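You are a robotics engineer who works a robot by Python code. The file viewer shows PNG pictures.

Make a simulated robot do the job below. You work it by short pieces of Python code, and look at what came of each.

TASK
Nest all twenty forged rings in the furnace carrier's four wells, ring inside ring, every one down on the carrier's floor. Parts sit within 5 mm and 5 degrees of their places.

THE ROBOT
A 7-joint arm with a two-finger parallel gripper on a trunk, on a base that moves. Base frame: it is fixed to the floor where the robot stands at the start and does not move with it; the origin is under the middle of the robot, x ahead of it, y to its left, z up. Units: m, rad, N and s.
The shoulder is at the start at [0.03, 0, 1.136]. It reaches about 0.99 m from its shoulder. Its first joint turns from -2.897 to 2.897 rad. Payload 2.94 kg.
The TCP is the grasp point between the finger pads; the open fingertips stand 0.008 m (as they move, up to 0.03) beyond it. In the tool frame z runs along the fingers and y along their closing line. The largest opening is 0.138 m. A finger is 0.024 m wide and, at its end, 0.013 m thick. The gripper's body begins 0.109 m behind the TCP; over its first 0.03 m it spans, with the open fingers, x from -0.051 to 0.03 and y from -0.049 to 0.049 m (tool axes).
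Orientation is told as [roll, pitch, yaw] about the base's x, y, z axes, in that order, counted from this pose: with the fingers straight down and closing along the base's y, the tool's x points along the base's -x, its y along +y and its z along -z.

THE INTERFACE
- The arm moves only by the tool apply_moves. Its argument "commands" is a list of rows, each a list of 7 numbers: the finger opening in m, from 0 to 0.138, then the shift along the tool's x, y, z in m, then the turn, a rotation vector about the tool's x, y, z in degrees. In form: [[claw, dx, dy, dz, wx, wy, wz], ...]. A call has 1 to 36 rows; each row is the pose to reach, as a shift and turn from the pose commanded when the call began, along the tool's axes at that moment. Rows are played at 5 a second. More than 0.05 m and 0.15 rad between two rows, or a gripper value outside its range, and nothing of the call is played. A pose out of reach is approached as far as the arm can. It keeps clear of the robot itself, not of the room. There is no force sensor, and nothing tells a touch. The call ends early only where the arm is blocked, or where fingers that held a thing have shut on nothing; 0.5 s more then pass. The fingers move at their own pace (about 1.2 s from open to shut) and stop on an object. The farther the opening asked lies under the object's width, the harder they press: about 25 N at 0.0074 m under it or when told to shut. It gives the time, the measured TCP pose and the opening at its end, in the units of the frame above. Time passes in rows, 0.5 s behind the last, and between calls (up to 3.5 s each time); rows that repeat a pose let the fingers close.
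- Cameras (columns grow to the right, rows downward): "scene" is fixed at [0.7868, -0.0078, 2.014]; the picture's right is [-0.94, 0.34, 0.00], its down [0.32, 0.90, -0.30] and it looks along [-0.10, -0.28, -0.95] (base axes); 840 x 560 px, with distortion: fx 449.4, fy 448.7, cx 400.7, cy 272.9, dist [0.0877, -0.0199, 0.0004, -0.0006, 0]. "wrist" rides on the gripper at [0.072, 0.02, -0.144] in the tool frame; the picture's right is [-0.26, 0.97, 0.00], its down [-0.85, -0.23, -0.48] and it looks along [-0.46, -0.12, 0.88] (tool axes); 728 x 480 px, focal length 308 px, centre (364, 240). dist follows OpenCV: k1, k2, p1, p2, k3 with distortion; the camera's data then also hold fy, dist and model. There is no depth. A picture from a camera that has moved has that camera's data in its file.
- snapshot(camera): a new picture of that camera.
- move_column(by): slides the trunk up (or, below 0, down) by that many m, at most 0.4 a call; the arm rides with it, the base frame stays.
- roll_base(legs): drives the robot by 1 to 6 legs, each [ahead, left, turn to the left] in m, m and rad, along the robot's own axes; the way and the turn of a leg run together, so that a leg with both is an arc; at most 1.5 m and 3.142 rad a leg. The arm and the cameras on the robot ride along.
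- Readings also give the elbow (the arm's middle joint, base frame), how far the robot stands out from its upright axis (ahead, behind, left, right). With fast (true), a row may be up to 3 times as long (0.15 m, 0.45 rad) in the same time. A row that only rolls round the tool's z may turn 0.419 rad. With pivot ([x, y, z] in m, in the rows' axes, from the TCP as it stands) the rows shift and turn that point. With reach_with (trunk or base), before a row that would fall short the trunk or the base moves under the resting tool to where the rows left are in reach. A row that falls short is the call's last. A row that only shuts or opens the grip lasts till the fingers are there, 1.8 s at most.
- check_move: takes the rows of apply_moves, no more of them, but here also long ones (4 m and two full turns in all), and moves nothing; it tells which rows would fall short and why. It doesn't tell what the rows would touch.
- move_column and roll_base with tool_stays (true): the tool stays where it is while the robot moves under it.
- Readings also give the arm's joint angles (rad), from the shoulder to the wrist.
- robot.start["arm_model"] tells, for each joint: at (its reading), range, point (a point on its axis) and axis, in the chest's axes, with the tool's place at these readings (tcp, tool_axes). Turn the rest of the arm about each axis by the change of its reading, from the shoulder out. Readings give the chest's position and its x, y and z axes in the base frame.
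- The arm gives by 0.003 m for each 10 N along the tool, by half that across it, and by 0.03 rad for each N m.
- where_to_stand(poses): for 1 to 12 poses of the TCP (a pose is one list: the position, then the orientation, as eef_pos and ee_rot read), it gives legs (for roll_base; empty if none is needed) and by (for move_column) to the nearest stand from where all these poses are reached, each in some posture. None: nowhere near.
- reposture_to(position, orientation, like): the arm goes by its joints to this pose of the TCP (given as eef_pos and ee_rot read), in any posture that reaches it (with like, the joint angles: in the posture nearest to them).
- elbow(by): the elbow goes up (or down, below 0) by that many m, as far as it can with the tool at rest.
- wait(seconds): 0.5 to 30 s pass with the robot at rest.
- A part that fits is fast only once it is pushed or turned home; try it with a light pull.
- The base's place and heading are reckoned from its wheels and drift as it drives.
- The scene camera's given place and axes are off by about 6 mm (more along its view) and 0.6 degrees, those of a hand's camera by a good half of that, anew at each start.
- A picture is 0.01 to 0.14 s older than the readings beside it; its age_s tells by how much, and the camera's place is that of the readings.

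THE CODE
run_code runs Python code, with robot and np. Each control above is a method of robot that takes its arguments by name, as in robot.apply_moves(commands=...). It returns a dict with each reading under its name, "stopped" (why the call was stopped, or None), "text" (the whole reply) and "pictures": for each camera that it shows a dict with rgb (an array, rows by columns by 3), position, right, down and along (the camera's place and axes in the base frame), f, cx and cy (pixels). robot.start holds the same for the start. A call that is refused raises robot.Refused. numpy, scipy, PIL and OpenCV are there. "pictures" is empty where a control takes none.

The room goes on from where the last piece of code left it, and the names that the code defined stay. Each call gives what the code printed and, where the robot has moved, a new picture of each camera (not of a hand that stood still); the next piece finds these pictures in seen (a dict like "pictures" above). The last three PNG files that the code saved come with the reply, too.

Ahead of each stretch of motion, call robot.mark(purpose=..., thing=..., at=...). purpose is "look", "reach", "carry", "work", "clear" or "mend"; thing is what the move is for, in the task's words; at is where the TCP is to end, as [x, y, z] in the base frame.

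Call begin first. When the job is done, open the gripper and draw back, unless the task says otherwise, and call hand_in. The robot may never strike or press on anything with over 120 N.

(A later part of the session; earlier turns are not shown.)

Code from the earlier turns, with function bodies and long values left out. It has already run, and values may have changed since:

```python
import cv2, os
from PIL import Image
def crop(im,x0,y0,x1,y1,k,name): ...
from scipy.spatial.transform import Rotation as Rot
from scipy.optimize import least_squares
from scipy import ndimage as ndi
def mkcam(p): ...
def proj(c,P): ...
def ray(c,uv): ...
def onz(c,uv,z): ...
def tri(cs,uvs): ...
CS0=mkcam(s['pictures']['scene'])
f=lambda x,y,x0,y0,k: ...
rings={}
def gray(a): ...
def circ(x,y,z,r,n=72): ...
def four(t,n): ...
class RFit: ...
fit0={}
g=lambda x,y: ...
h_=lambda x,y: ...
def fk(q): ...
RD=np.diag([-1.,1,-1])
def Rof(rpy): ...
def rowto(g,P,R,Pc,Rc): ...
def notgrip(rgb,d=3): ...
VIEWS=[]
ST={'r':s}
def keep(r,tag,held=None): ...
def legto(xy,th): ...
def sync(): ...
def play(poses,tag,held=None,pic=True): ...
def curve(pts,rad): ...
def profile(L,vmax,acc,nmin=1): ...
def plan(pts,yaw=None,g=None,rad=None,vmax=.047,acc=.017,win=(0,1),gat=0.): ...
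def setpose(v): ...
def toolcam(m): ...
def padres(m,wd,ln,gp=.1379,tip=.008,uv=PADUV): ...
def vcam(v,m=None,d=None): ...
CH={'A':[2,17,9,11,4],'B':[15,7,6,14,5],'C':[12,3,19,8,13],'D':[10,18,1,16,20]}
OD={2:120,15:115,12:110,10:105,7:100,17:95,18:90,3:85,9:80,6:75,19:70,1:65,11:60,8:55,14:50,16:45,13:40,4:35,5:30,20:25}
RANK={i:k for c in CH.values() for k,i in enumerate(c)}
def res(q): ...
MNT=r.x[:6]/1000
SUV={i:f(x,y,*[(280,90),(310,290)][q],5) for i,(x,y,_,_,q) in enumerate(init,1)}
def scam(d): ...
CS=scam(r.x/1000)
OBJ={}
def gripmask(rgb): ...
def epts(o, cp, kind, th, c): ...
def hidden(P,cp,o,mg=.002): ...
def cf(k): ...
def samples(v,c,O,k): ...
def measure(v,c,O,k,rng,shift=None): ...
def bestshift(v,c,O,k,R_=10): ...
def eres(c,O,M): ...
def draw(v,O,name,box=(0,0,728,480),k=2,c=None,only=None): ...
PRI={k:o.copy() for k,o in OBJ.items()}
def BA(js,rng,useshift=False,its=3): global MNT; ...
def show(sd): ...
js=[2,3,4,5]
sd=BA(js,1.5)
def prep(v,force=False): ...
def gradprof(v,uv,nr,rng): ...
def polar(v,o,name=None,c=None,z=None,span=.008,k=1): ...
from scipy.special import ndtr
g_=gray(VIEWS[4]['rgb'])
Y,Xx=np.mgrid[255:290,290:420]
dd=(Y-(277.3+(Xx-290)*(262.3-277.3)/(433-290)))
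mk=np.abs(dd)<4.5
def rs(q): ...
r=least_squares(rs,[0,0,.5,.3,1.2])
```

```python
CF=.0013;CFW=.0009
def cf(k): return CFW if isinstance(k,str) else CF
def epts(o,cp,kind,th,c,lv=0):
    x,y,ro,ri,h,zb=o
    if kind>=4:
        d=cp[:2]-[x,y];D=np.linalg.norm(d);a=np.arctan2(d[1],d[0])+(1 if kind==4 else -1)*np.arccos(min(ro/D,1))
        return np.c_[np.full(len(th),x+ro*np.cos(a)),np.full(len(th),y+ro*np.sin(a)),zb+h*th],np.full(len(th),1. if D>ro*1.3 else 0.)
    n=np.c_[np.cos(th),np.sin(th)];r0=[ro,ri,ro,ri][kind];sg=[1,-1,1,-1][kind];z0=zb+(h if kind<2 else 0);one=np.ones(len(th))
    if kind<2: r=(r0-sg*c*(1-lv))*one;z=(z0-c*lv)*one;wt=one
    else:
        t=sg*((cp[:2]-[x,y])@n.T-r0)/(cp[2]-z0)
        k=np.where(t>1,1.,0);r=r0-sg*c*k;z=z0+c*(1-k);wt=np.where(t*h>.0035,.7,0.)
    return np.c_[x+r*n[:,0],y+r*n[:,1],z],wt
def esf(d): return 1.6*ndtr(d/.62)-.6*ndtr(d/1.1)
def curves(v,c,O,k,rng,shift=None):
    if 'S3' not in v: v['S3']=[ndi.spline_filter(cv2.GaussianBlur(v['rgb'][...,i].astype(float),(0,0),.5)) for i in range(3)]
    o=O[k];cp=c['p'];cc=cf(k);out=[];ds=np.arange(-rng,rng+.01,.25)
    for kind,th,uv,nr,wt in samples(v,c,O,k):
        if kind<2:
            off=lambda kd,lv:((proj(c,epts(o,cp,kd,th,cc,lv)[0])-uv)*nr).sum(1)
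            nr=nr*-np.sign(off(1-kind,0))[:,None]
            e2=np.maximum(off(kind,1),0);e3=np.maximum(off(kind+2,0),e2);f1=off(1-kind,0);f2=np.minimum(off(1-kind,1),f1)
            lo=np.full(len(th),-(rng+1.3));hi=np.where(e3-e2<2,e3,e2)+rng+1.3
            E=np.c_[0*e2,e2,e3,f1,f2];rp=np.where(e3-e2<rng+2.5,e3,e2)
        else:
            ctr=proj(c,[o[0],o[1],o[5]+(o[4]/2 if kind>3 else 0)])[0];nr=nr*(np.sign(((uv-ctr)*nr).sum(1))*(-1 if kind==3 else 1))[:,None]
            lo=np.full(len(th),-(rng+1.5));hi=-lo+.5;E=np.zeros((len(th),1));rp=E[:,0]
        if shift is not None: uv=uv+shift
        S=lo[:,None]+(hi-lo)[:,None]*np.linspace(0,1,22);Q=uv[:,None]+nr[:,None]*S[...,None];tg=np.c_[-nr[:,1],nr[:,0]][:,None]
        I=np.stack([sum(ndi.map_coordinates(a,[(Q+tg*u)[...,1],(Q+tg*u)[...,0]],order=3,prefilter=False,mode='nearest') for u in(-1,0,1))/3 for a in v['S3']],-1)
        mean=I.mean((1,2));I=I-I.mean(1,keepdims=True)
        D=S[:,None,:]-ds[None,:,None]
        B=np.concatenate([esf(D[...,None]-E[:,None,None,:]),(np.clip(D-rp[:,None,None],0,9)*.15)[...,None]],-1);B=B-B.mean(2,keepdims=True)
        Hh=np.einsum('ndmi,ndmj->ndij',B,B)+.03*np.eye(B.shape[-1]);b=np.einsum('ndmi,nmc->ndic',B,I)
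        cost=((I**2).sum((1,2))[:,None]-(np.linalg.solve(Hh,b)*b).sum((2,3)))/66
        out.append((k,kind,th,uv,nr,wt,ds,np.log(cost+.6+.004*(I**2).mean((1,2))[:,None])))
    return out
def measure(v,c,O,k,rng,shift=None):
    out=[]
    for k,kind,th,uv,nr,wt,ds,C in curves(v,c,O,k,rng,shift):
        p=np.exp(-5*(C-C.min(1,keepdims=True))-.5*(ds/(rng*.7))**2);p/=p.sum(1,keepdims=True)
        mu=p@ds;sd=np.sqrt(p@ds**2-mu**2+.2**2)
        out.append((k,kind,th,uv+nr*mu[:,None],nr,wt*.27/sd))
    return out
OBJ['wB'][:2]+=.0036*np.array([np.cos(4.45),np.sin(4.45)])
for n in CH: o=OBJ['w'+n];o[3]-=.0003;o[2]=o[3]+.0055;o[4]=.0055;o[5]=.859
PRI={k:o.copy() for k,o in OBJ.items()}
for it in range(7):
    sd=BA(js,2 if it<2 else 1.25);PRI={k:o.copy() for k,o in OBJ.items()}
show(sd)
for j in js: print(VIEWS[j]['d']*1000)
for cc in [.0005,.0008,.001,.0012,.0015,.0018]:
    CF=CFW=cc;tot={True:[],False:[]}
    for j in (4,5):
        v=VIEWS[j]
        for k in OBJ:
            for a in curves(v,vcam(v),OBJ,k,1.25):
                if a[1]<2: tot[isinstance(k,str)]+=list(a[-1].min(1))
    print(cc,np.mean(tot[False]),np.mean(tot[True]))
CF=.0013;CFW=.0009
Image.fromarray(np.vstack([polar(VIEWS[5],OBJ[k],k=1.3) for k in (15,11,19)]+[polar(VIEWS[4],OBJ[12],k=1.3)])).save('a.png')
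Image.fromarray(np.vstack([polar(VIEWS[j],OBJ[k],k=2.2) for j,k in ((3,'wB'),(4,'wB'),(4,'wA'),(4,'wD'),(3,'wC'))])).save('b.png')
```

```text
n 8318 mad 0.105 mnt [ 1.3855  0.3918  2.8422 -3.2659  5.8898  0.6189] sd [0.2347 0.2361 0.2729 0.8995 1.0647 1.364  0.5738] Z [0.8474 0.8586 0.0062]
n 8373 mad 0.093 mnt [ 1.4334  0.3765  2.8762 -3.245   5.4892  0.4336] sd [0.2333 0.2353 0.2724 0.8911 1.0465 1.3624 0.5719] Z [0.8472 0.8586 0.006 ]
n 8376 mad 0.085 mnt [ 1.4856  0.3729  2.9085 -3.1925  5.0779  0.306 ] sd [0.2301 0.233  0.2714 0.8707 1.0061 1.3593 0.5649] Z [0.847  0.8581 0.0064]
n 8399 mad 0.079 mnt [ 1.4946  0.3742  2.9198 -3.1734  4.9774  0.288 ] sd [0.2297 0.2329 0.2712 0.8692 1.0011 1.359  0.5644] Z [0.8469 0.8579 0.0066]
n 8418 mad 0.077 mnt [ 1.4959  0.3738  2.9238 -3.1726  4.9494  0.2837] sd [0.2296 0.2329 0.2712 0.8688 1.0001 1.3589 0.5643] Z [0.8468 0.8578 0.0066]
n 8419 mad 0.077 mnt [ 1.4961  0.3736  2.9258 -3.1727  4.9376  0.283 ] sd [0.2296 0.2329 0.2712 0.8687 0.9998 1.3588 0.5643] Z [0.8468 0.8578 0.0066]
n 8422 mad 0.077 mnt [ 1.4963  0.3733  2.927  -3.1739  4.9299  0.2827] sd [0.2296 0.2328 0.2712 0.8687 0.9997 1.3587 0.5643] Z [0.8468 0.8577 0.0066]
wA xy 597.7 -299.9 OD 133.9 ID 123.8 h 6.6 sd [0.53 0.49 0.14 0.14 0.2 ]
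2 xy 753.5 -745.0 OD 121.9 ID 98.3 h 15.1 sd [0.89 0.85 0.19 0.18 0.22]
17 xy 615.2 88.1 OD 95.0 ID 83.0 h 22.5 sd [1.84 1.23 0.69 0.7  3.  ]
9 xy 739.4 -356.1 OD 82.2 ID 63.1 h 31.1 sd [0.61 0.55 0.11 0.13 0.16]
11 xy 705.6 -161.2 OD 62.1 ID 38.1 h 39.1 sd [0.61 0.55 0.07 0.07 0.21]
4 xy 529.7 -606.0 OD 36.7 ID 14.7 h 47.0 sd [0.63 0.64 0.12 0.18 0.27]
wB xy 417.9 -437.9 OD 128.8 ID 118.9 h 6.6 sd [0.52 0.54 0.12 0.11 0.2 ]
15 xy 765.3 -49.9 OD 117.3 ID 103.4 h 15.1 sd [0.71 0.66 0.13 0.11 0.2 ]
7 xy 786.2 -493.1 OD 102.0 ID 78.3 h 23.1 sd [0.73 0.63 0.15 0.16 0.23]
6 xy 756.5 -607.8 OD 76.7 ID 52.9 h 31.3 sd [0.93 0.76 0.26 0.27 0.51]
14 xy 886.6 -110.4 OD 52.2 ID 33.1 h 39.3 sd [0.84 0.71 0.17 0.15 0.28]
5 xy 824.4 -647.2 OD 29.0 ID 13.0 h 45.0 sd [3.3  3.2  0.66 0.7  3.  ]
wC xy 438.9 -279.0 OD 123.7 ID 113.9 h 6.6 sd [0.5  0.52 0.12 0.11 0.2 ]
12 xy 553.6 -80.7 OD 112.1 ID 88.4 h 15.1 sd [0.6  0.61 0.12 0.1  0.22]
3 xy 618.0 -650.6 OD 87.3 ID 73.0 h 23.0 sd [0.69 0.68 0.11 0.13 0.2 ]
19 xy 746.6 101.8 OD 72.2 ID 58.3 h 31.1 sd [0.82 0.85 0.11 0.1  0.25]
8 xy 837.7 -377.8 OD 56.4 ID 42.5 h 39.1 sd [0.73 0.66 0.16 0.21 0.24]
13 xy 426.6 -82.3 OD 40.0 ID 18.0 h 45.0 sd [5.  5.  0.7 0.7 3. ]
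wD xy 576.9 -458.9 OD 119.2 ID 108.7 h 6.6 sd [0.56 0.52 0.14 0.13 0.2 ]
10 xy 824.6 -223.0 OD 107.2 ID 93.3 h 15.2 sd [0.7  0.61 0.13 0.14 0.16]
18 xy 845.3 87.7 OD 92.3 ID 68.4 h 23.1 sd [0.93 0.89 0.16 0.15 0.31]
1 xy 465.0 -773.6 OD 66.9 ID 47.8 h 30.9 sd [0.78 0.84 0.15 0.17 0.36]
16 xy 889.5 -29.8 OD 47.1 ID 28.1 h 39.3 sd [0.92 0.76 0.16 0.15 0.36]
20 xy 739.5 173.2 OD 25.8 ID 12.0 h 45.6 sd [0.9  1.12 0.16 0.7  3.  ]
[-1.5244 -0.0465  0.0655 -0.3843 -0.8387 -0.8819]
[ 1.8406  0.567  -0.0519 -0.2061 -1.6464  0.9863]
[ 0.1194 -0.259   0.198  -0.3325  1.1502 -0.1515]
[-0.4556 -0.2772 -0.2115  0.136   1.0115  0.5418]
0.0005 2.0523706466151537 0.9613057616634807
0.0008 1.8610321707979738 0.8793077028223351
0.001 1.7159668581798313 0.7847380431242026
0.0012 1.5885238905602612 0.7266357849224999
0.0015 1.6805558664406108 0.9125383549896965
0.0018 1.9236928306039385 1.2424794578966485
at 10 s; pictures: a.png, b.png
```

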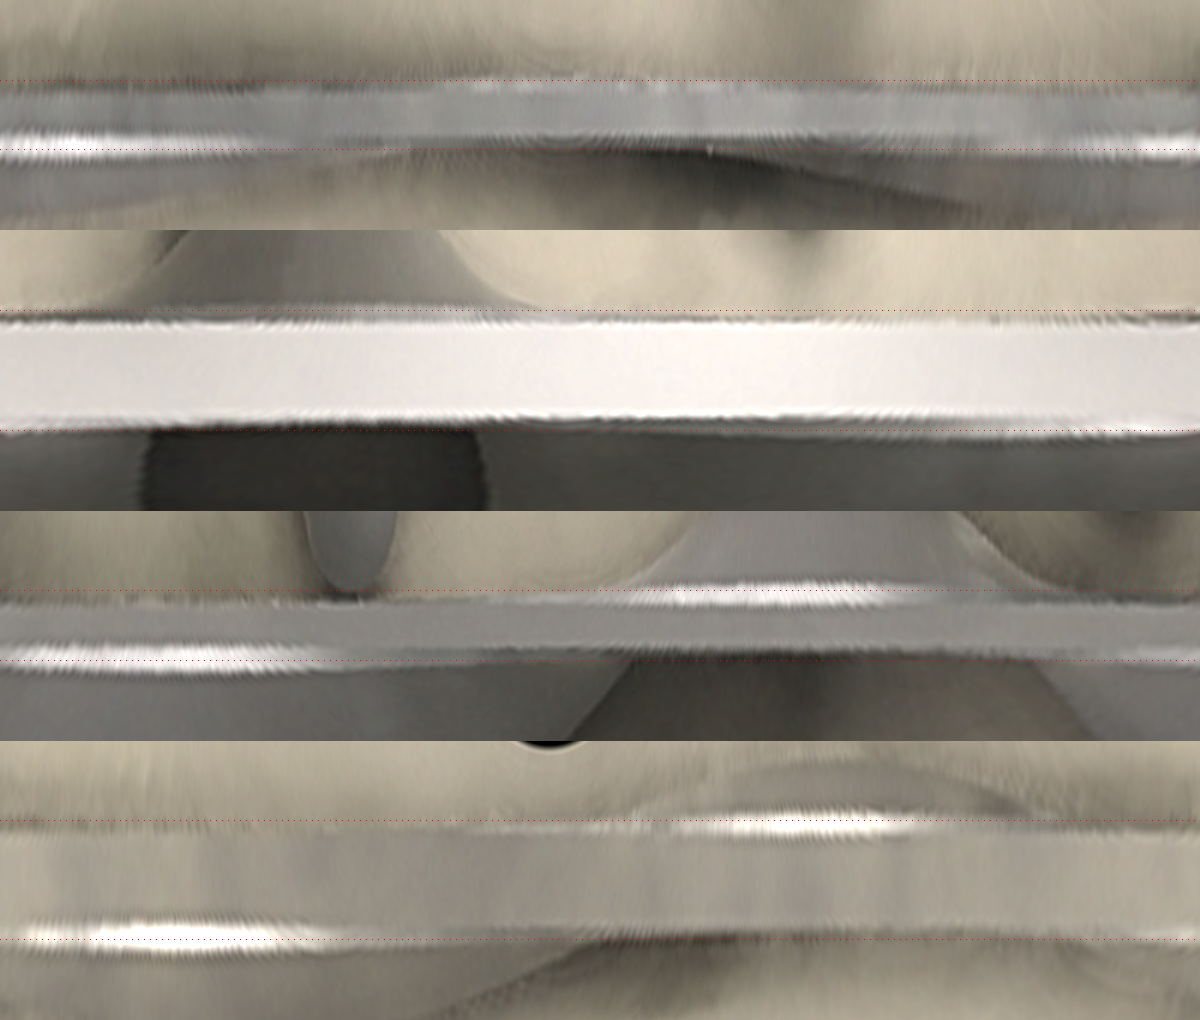

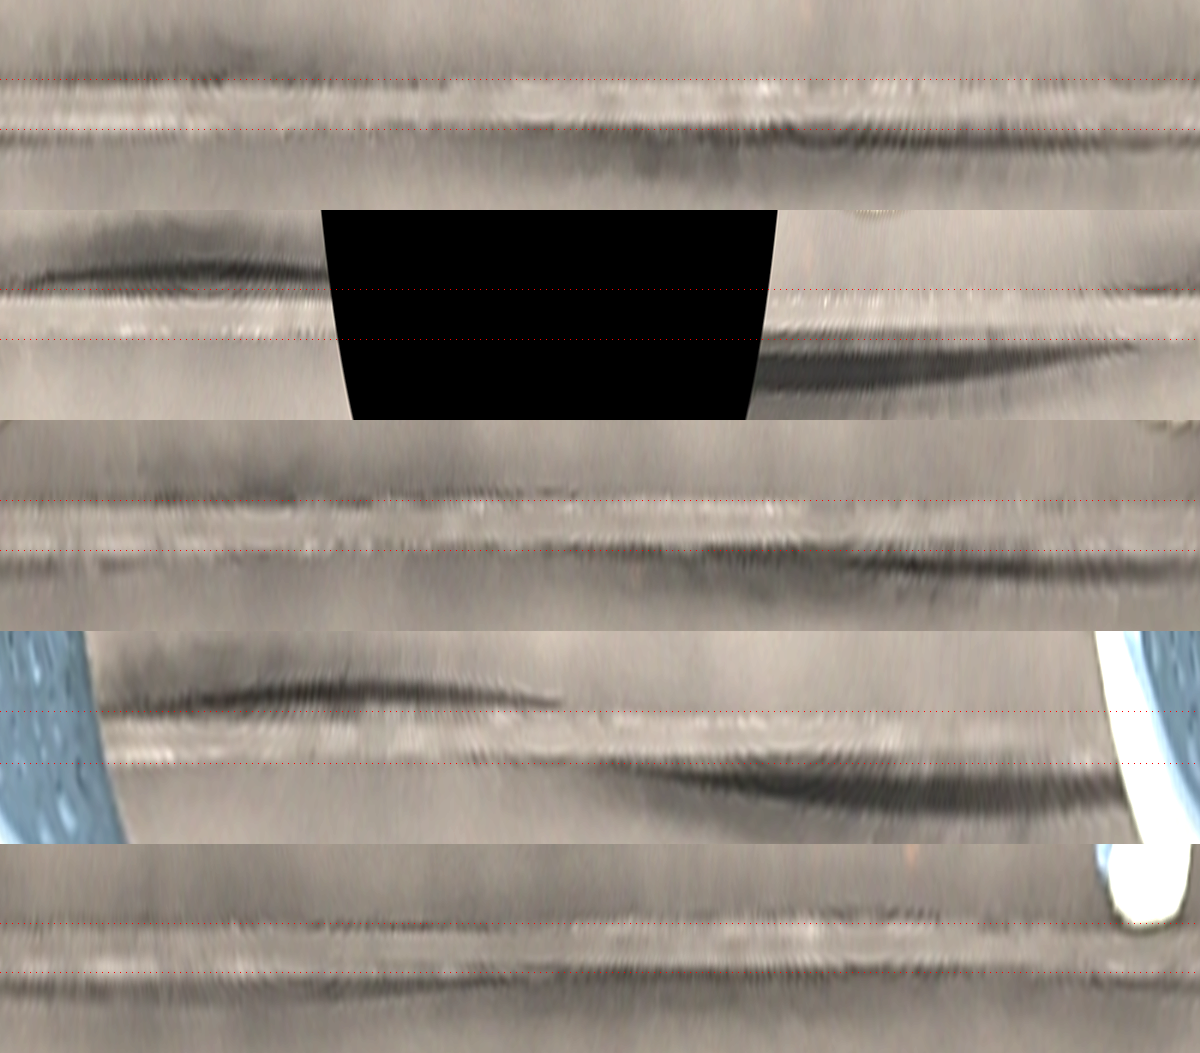

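```python
CF=CFW=.0012
for it in range(3):
    sd=BA(js,1.25);PRI={k:o.copy() for k,o in OBJ.items()}
for n,c in CH.items():
    L=['w'+n]+c;print(n,[(k,round(OBJ[k][2]*2000,1),round(OBJ[k][3]*2000,1)) for k in L],[round((OBJ[a][3]-OBJ[b][2])*2000,1) for a,b in zip(L,L[1:])])
print([round(OBJ[k][4]*1000,1) for k in OBJ])
def tpose(v):
    d=v.get('d',np.zeros(6));return v['Ps']+d[:3],Rot.from_rotvec(d[3:]).as_matrix()@v['Rs']
for j in (3,4,5):
    v=VIEWS[j];P,R=tpose(v);print((v['Ps']-v['Pc'])*1000,(P-v['Pc'])*1000,Rot.from_matrix(R@v['Rc'].T).as_rotvec()*1000)
def tipfit(v,gap=None,t0=(.004,.034)):
    gap=gap or v['gap'];a=v['rgb'].astype(float);Bm=cv2.GaussianBlur(a[...,0],(0,0),.5);Cm=cv2.GaussianBlur(a[...,0]-a[...,2],(0,0),.5);c=toolcam(MNT);out=[]
    for sy in(-1,1):
        ts=np.arange(*t0,.0001);sc=[]
        for t in ts:
            uv=proj(c,np.c_[np.linspace(-.010,.009,20),np.full(20,sy*gap/2),np.full(20,t)]);tg=uv[-1]-uv[0];n=np.array([tg[1],-tg[0]]);n/=np.linalg.norm(n);n*=-sy*np.sign(n[0])
            F=lambda I,u:ndi.map_coordinates(I,[u[:,1],u[:,0]],order=1)
            sc.append(np.mean(F(Bm,uv+.6*n)-F(Bm,uv-.6*n)+F(Cm,uv+.6*n)-F(Cm,uv-.6*n)))
        out.append((round(float(ts[np.argmax(sc)])*1000,1),round(float(max(sc)),1)))
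    return out
print([tipfit(v) for v in VIEWS])
# scene camera refined on the map; unseen rings placed from it
good=[k for k in rings if k not in (5,13,17,20)]
SUV.update({i:proj(CS0,[*fit0[i][:2],.838+fit0[i][4]])[0] for i in rings})
top=lambda o:np.array([o[0],o[1],o[4]+o[5]])
r=least_squares(lambda d:np.r_[np.concatenate([proj(scam(d/1000),top(OBJ[k]))[0]-SUV[k] for k in good])/.2,d[:3]/9,d[3:]/12],np.zeros(6));print(r.x,np.std(r.fun)*.2);CS=scam(r.x/1000)
for k in rings:
    o=OBJ[k];o[4]=.015+.008*RANK[k];P=onz(CS,SUV[k],o[4]+o[5])[0];print(k,(P[:2]-o[:2])*1000,end='; ')
    if k not in good:o[:2]=P[:2]
```

```text
n 8420 mad 0.073 mnt [ 1.4638  0.3643  2.9092 -3.23    5.1708  0.2879] sd [0.2291 0.2327 0.2711 0.8669 0.9935 1.3587 0.5637] Z [0.8467 0.8577 0.0067]
n 8433 mad 0.068 mnt [ 1.4514  0.3628  2.9023 -3.2592  5.2618  0.319 ] sd [0.2289 0.2326 0.271  0.8661 0.9912 1.3585 0.5633] Z [0.8467 0.8577 0.0068]
n 8435 mad 0.068 mnt [ 1.4479  0.3638  2.9003 -3.2602  5.2887  0.3303] sd [0.2289 0.2326 0.271  0.8664 0.9915 1.3585 0.5634] Z [0.8467 0.8577 0.0068]
A [('wA', np.float64(134.1), np.float64(123.7)), (2, np.float64(121.7), np.float64(98.4)), (17, np.float64(94.9), np.float64(83.0)), (9, np.float64(82.0), np.float64(63.2)), (11, np.float64(61.9), np.float64(38.2)), (4, np.float64(36.7), np.float64(14.8))] [np.float64(1.9), np.float64(3.5), np.float64(1.0), np.float64(1.3), np.float64(1.5)]
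B [('wB', np.float64(129.3), np.float64(118.5)), (15, np.float64(117.1), np.float64(103.5)), (7, np.float64(101.9), np.float64(78.4)), (6, np.float64(76.6), np.float64(53.0)), (14, np.float64(52.1), np.float64(33.1)), (5, np.float64(28.5), np.float64(13.0))] [np.float64(1.4), np.float64(1.6), np.float64(1.9), np.float64(0.9), np.float64(4.7)]
C [('wC', np.float64(124.0), np.float64(113.6)), (12, np.float64(112.1), np.float64(88.5)), (3, np.float64(87.1), np.float64(73.1)), (19, np.float64(72.1), np.float64(58.4)), (8, np.float64(56.4), np.float64(42.6)), (13, np.float64(40.0), np.float64(18.0))] [np.float64(1.5), np.float64(1.4), np.float64(1.1), np.float64(2.0), np.float64(2.6)]
D [('wD', np.float64(119.4), np.float64(108.4)), (10, np.float64(107.1), np.float64(93.4)), (18, np.float64(92.2), np.float64(68.5)), (1, np.float64(66.8), np.float64(47.9)), (16, np.float64(47.0), np.float64(28.2)), (20, np.float64(25.8), np.float64(12.0))] [np.float64(1.3), np.float64(1.2), np.float64(1.7), np.float64(0.9), np.float64(2.4)]
[np.float64(30.9), np.float64(15.1), np.float64(23.0), np.float64(47.0), np.float64(45.0), np.float64(31.2), np.float64(23.0), np.float64(39.1), np.float64(31.1), np.float64(15.1), np.float64(39.1), np.float64(14.9), np.float64(45.0), np.float64(39.2), np.float64(15.0), np.float64(39.3), np.float64(22.5), np.float64(23.0), np.float64(31.0), np.float64(45.6), np.float64(6.8), np.float64(6.8), np.float64(6.8), np.float64(6.8)]
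[-2.1136 -0.3198 -0.4849] [-0.2682  0.2403 -0.5357] [-2.0587 -3.2758  1.5531]
[-3.6645  1.6911  1.1763] [-3.5399  1.489   1.3975] [-1.6358  3.8141 -2.8146]
[-1.9107  2.8702 -0.1212] [-2.3663  2.5821 -0.3813] [-1.6729  0.3506  2.9968]
[[(8.4, 71.8), (9.7, 49.0)], [(8.3, 71.2), (9.7, 75.9)], [(8.3, 112.9), (12.0, 10.5)], [(8.4, 83.8), (12.0, 9.4)], [(8.5, 29.5), (9.7, 70.0)], [(8.5, 46.7), (9.8, 46.8)]]
[-1.7307  5.3691  9.1372 -3.1739  5.6104 -6.6986] 0.07820594246735997
1 [-0.0799  0.0537]; 2 [ 0.0492 -0.0692]; 3 [-0.0068  0.3957]; 4 [-0.2139 -0.1618]; 5 [8.2774 0.6785]; 6 [ 0.1089 -0.1651]; 7 [0.1605 0.1399]; 8 [-0.0121 -0.1564]; 9 [0.1147 0.0985]; 10 [ 0.0304 -0.0442]; 11 [-0.1634 -0.0501]; 12 [ 0.0702 -0.2049]; 13 [-1.5984 -1.608 ]; 14 [-0.3401  0.1321]; 15 [-0.0718 -0.3183]; 16 [0.017  0.1361]; 17 [-3.2468 -0.9193]; 18 [0.4391 0.1888]; 19 [-0.079  -0.1472]; 20 [-0.579   1.0111];
at 10 s; pictures: none, as the robot has not moved
```

```python
ZT=OBJ[1][5];ZF=OBJ['wA'][5]-.0001
for n,c in CH.items():
    L=['w'+n]+c
    for k in c: OBJ[k][2]=(OD[k]+1.9)/2000
    for a,b in zip(L,L[1:]): OBJ[a][3]=OBJ[b][2]+.00072
    o=OBJ['w'+n];o[3]+=.0001;o[2]=o[3]+.0053;o[4]=.007;o[5]=ZF
OBJ[4][3]=.0074;OBJ[5][3]=.0064;OBJ[20][3]=.0054;OBJ[13][3]=.0084
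def fitpose(v,camf,O,keys,sg,x0,rngs=(2,1.25,1.25),coarse=0,xp=None):
    x=np.array(x0,float);sg=np.array(sg,float);xp=x.copy() if xp is None else xp;n=len(x)
    for a,rng in enumerate(rngs):
        c=camf(x);M=[]
        for k in keys:
            sh=None
            if a==0 and coarse:
                sh,m=bestshift(v,c,O,k,coarse)
                if m<60: continue
            M+=measure(v,c,O,k,rng,sh)
        for it in range(6 if a==0 else 3):
            r0=eres(camf(x),O,M);J=np.array([eres(camf(x+1e-6*e),O,M)-r0 for e in np.eye(n)]).T/1e-6
            W=1/(1+(r0/(3 if (a==0 and coarse and it<3) else .35))**2);H=J.T@(J*W[:,None])+np.diag(1/sg**2)
            x-=np.linalg.solve(H,J.T@(W*r0)+(x-xp)/sg**2)
    return x,np.sqrt(np.diag(np.linalg.inv(H))),float(np.median(np.abs(r0))),len(r0)
ST['d']=np.zeros(6);HELD={}
def world(v):
    O={k:o for k,o in OBJ.items() if k!=v['held']}
    if v['held'] is not None:
        k=v['held'];P,R=tpose(v);t=P+R@HELD[k][:3];o=OBJ[k].copy();o[:2]=t[:2];o[5]=t[2]-o[4];O[k]=o
    return O
def locate(v,coarse=7,sg=(.004,.004,.002,.003,.003,.005)):
    prep(v);v['d']=ST['d'].copy();O=world(v);P=tpose(v)[0]
    keys=[k for k in O if k!=v['held'] and np.linalg.norm(O[k][:2]-P[:2])<.30]
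    x,sd,m,n=fitpose(v,lambda d:vcam(v,None,d),O,keys,sg,v['d'],(2,1.5,1.25),coarse)
    v['d']=x;ST['d']=x.copy();P,R=tpose(v);v['O']={k:o.copy() for k,o in world(v).items()}
    print(' locate d',np.round(x*1000,1),'mad %.3f n %d'%(m,n),'P',P,'P-cmd',np.round((P-v['Pc'])*1000,1),'tilt',np.round(Rot.from_matrix(R@Rof([0,0,ST['yaw']]).T).as_rotvec()*1000,1))
    return P,R
def refine(v,k,coarse=0,put=True):
    O=world(v);c=vcam(v)
    x,sd,m,n=fitpose(v,lambda d:dict(c,p=c['p']-[d[0],d[1],0]),O,[k],[.003,.003],[0,0],(1.5,1.25,1.),coarse)
    print(' refine',k,np.round(x*1000,2),'sd',np.round(sd*1000,2),'mad %.3f n %d'%(m,n))
    xy=OBJ[k][:2]+x
    if put: OBJ[k][:2]=xy
    return xy
ST['P']=tpose(VIEWS[5])[0]
o=OBJ[15]
v=play(plan([[o[0],o[1],ZT+o[4]+.013+.012]],g=.128),'low15')
P,R=locate(v);refine(v,15);print(tipfit(v))
draw(v,world(v),'a.png')
```

```text
low15 t 11.2 n 4 stopped None pos [0.768, -0.0528, 0.8867] err mm [ 2.8 -2.9 -0. ] rot err mrad [-1.  -0.1  5. ] gap 0.1278 q [-0.318, 0.77, 0.005, 1.545, -0.007, 0.827, 0.141] chest [0.1931, -0.1591, 1.1362]
 locate d [-1.6  1.1 -0.2  0.9  1.4  1.2] mad 0.117 n 1675 P [ 0.7668 -0.0514  0.8872] P-cmd [ 1.6 -1.5  0.5] tilt [-0.7 -0.1  3.4]
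 refine 15 [-0.06  0.04] sd [0.05 0.05] mad 0.120 n 382
[(13.1, 61.8), (14.5, 26.9)]
at 11 s; pictures: scene, wrist, a.png
```

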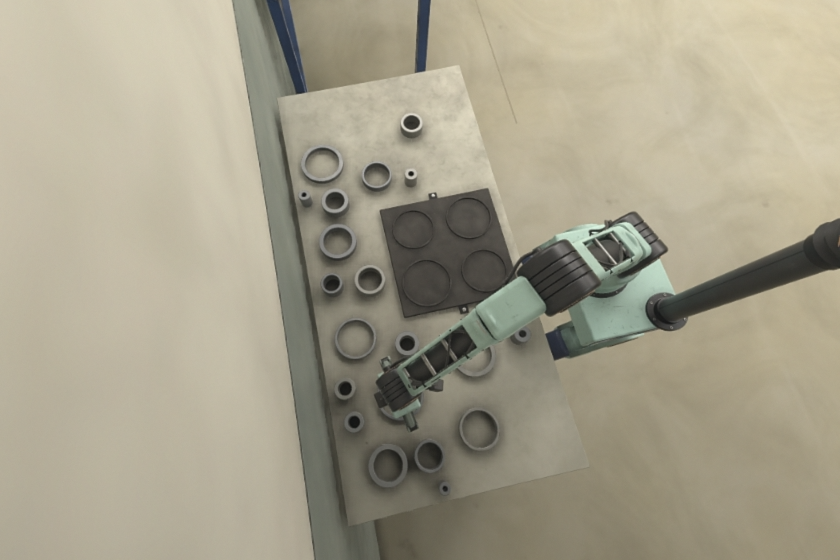

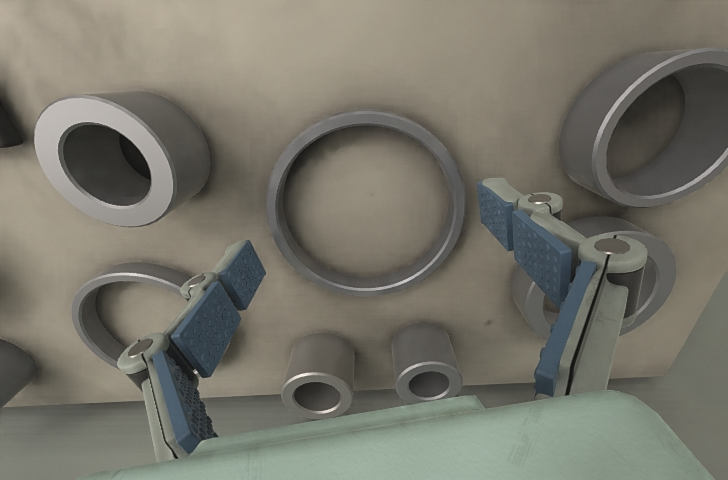

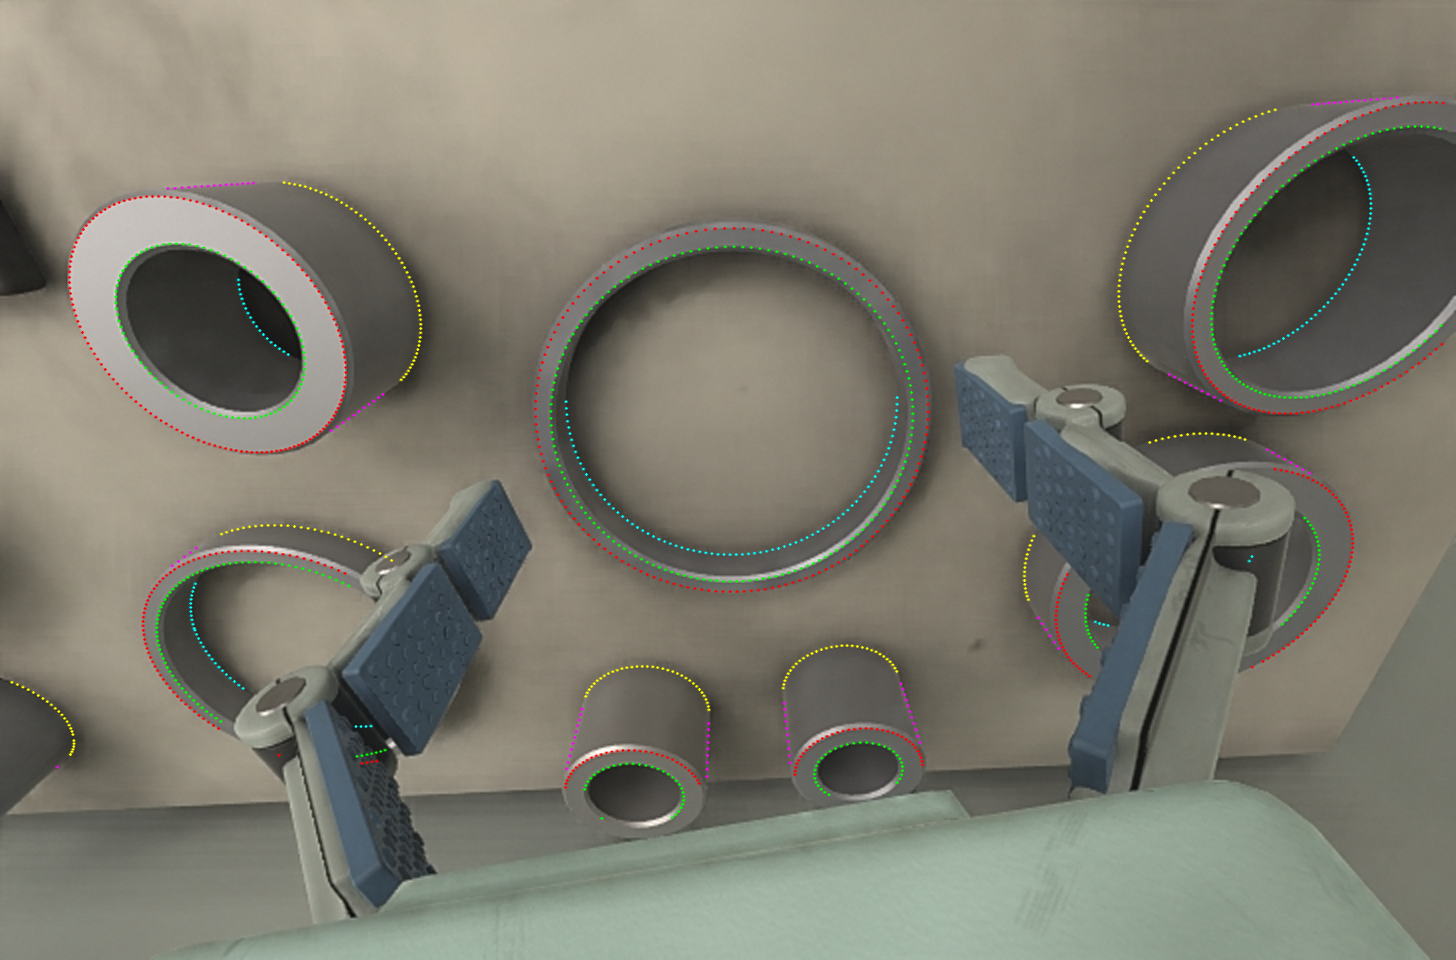

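```python
def onx(uv,x):
    c=toolcam(MNT);d=ray(c,uv);return c['p']+d*((x-c['p'][0])/d[:,0])[:,None]
def sideview(v,x=.0115,k=6):
    Y,Z=np.meshgrid(np.arange(-.115,.115,.001/k),np.arange(-.085,.04,.001/k))
    uv=proj(toolcam(MNT),np.c_[np.full(Y.size,x),Y.ravel(),Z.ravel()]).astype(np.float32)
    im=cv2.remap(v['rgb'],uv[:,0].reshape(Y.shape),uv[:,1].reshape(Y.shape),cv2.INTER_CUBIC)
    im[5*k::10*k,::4]=(255,0,0);im[::4,5*k::10*k]=(255,0,0);im[85*k,:]=(255,255,0);im[:,115*k]=(255,255,0)
    return im
Image.fromarray(sideview(VIEWS[0])).save('a.png');Image.fromarray(sideview(VIEWS[6])).save('b.png')
Image.fromarray(np.vstack([sideview(VIEWS[j],-.0115)[300:] for j in (0,6)])).save('c.png')
```

```text
at 11 s; pictures: a.png, b.png, c.png
```

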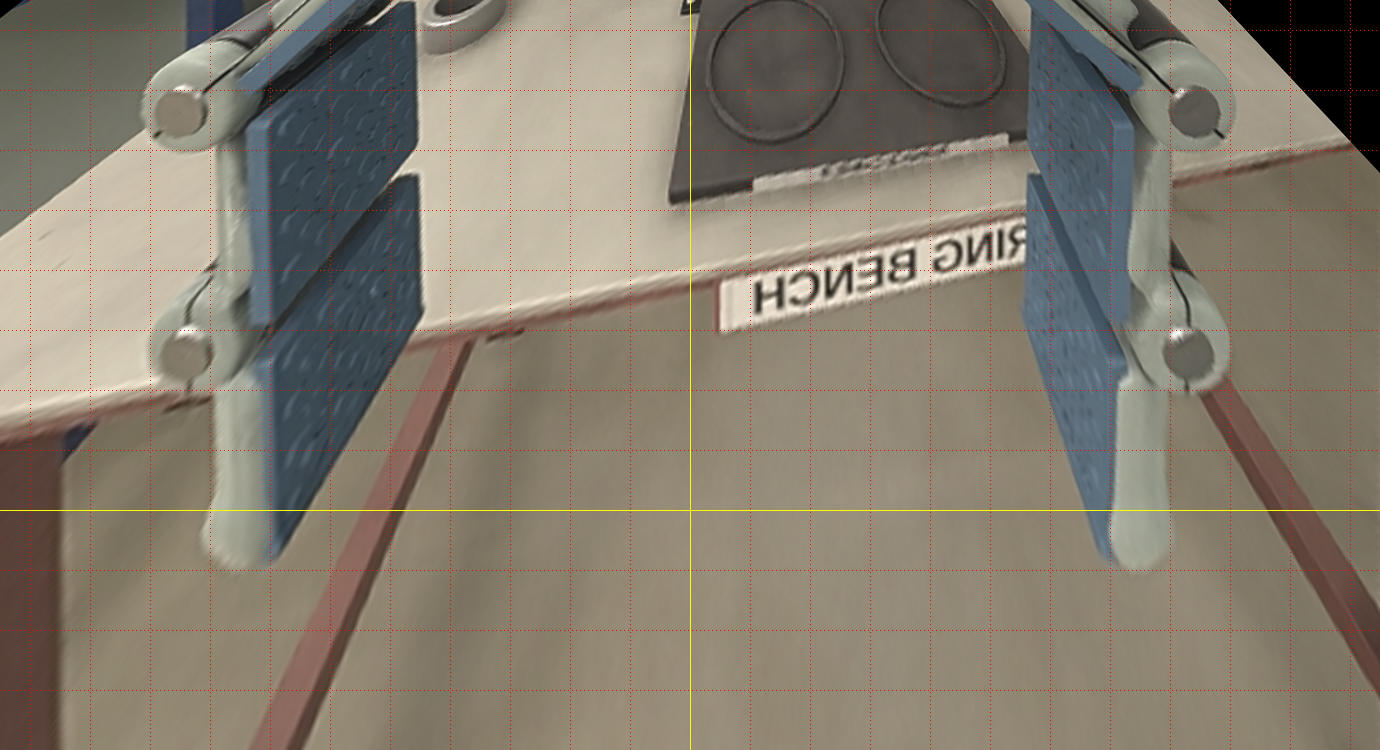

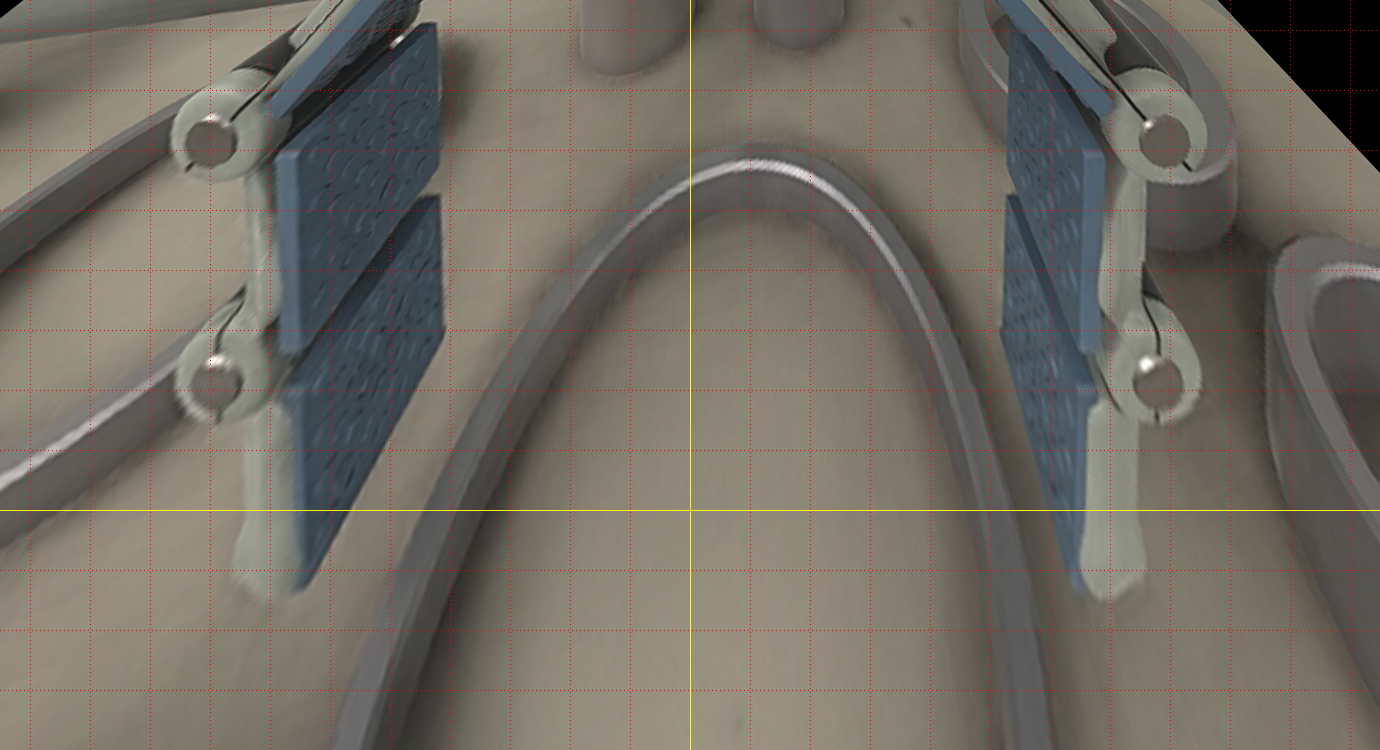

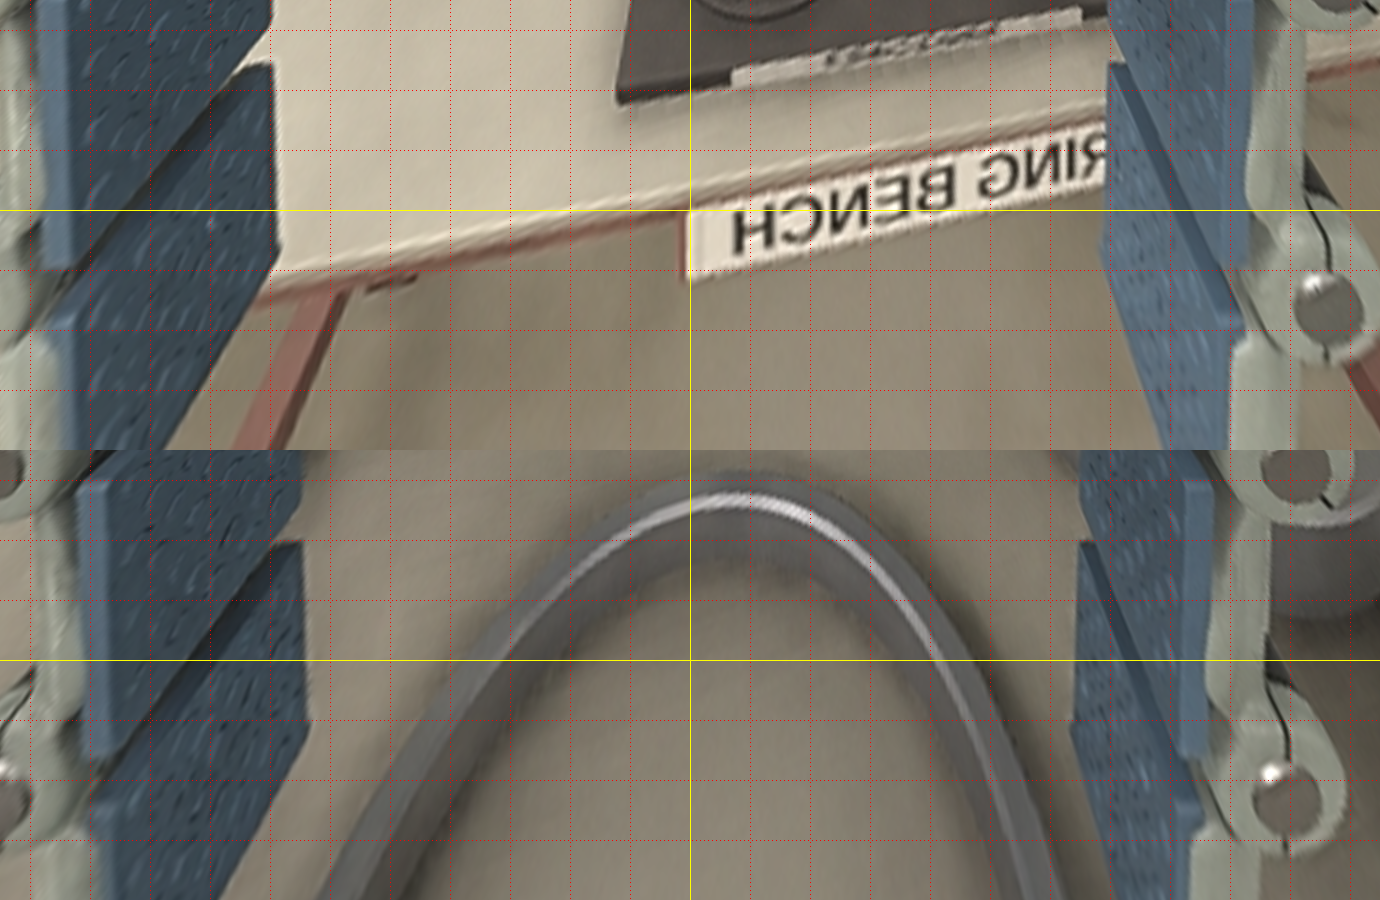

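```python
def tip(g): return .008+np.sqrt(.07**2-(.051-(.1379-g)/2)**2)-np.sqrt(.07**2-.051**2)
DEP=.007
def zgrip(k): o=OBJ[k];return o[5]+o[4]-DEP+tip(2*o[2]-.001)
ST['P']=P.copy();o=OBJ[15]
v=play(plan([[o[0],o[1],zgrip(15)]],acc=.008),'at15');P,R=locate(v);refine(v,15,put=False)
```

```text
at15 t 12.1 n 3 stopped None pos [0.7651, -0.0492, 0.8728] err mm [-0.1  0.6  0.6] rot err mrad [-1.  -0.1  5. ] gap 0.1278 q [-0.321, 0.791, 0.005, 1.555, -0.007, 0.796, 0.145] chest [0.193, -0.1591, 1.1362]
 locate d [ 0.2 -0.4 -1.1 -0.6 -0.5  1.1] mad 0.119 n 1654 P [ 0.7643 -0.0497  0.8729] P-cmd [-0.9  0.1  0.6] tilt [-1.   0.6  3.6]
 refine 15 [-0.02  0.02] sd [0.04 0.05] mad 0.135 n 383
at 12 s; pictures: scene, wrist
```

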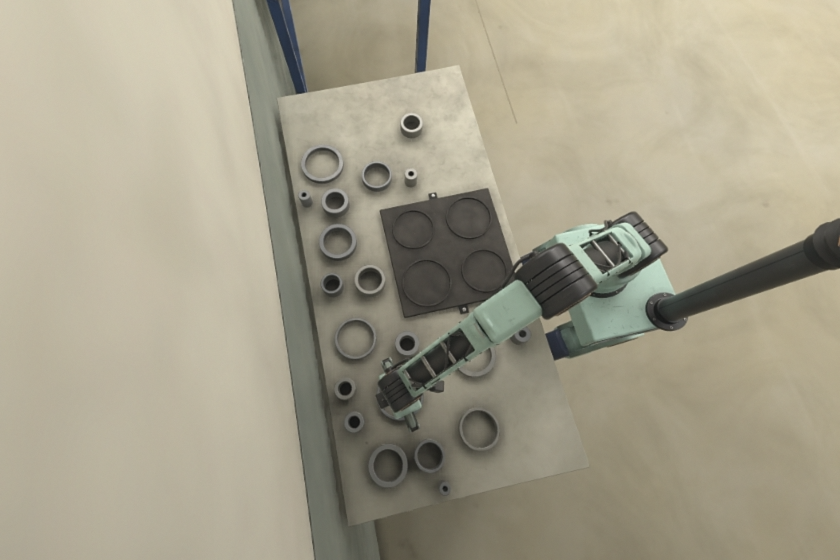

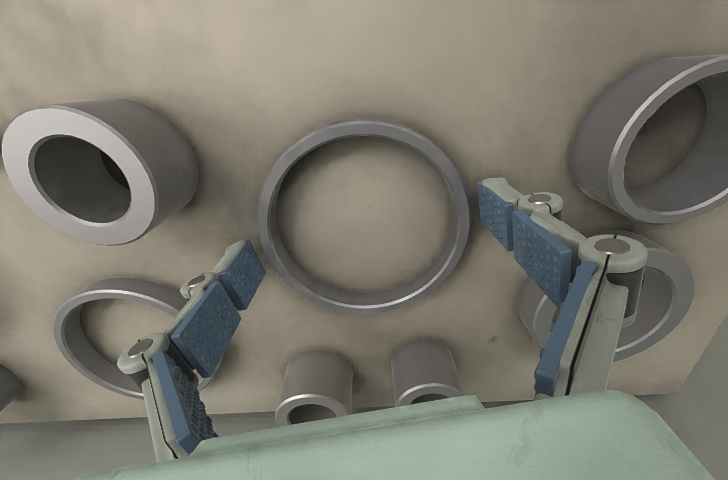

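```python
def heldcam(k,x):
    # ring frame: origin at the top centre, z up; x = place and tilt in the tool frame
    t=toolcam(MNT);Rr=Rot.from_rotvec([x[3],x[4],0]).as_matrix()@RD
    return dict(t,p=Rr.T@(t['p']-x[:3]),R=Rr.T@t['R'])
def inhand(v,k,coarse=0):
    prep(v);o=OBJ[k];O={k:np.array([0,0,o[2],o[3],o[4],-o[4]])}
    x,sd,m,n=fitpose(v,lambda x:heldcam(k,x),O,[k],[.003,.003,.003,.04,.04],HELD[k],(2,1.5,1.25,1.),coarse)
    HELD[k]=x;v['H']=x.copy();print(' inhand',k,np.round(x*1000,2),'sd',np.round(sd*1000,2),'mad %.3f n %d'%(m,n),'depth %.1f'%((tip(2*o[2]-.001)-x[2])*1000))
    return x
def shut(k):
    P,R=tpose(VIEWS[-1]);t=R.T@(top(OBJ[k])-P);HELD[k]=np.r_[t[0],t[1]*.5,t[2],0,0];print(' before',np.round(t*1000,2))
    v=play([(2*OBJ[k][2]-.012,ST['P'],ST['R'])],'shut%d'%k,k);inhand(v,k,4);return v
v=shut(15);P,R=locate(v)
Image.fromarray(sideview(v)).save('a.png');draw(v,world(v),'b.png',(200,100,540,330),4)
```

```text
before [-0.88 -0.19 11.14]
shut15 t 12.9 n 1 stopped None pos [0.7652, -0.049, 0.8731] err mm [0.  0.8 0.9] rot err mrad [0. 0. 5.] gap 0.1171 q [-0.321, 0.791, 0.005, 1.557, -0.007, 0.796, 0.145] chest [0.1931, -0.159, 1.1362]
 inhand 15 [-1.08 -0.3  10.74  0.37  2.12] sd [0.05 0.07 0.16 3.13 3.3 ] mad 0.063 n 368 depth 6.8
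 locate d [-0.2 -0.6 -1.3 -0.6 -0.7  1. ] mad 0.111 n 1363 P [ 0.764  -0.0496  0.8728] P-cmd [-1.2  0.2  0.6] tilt [-0.3  0.   3.6]
at 13 s; pictures: scene, wrist, a.png, b.png
```

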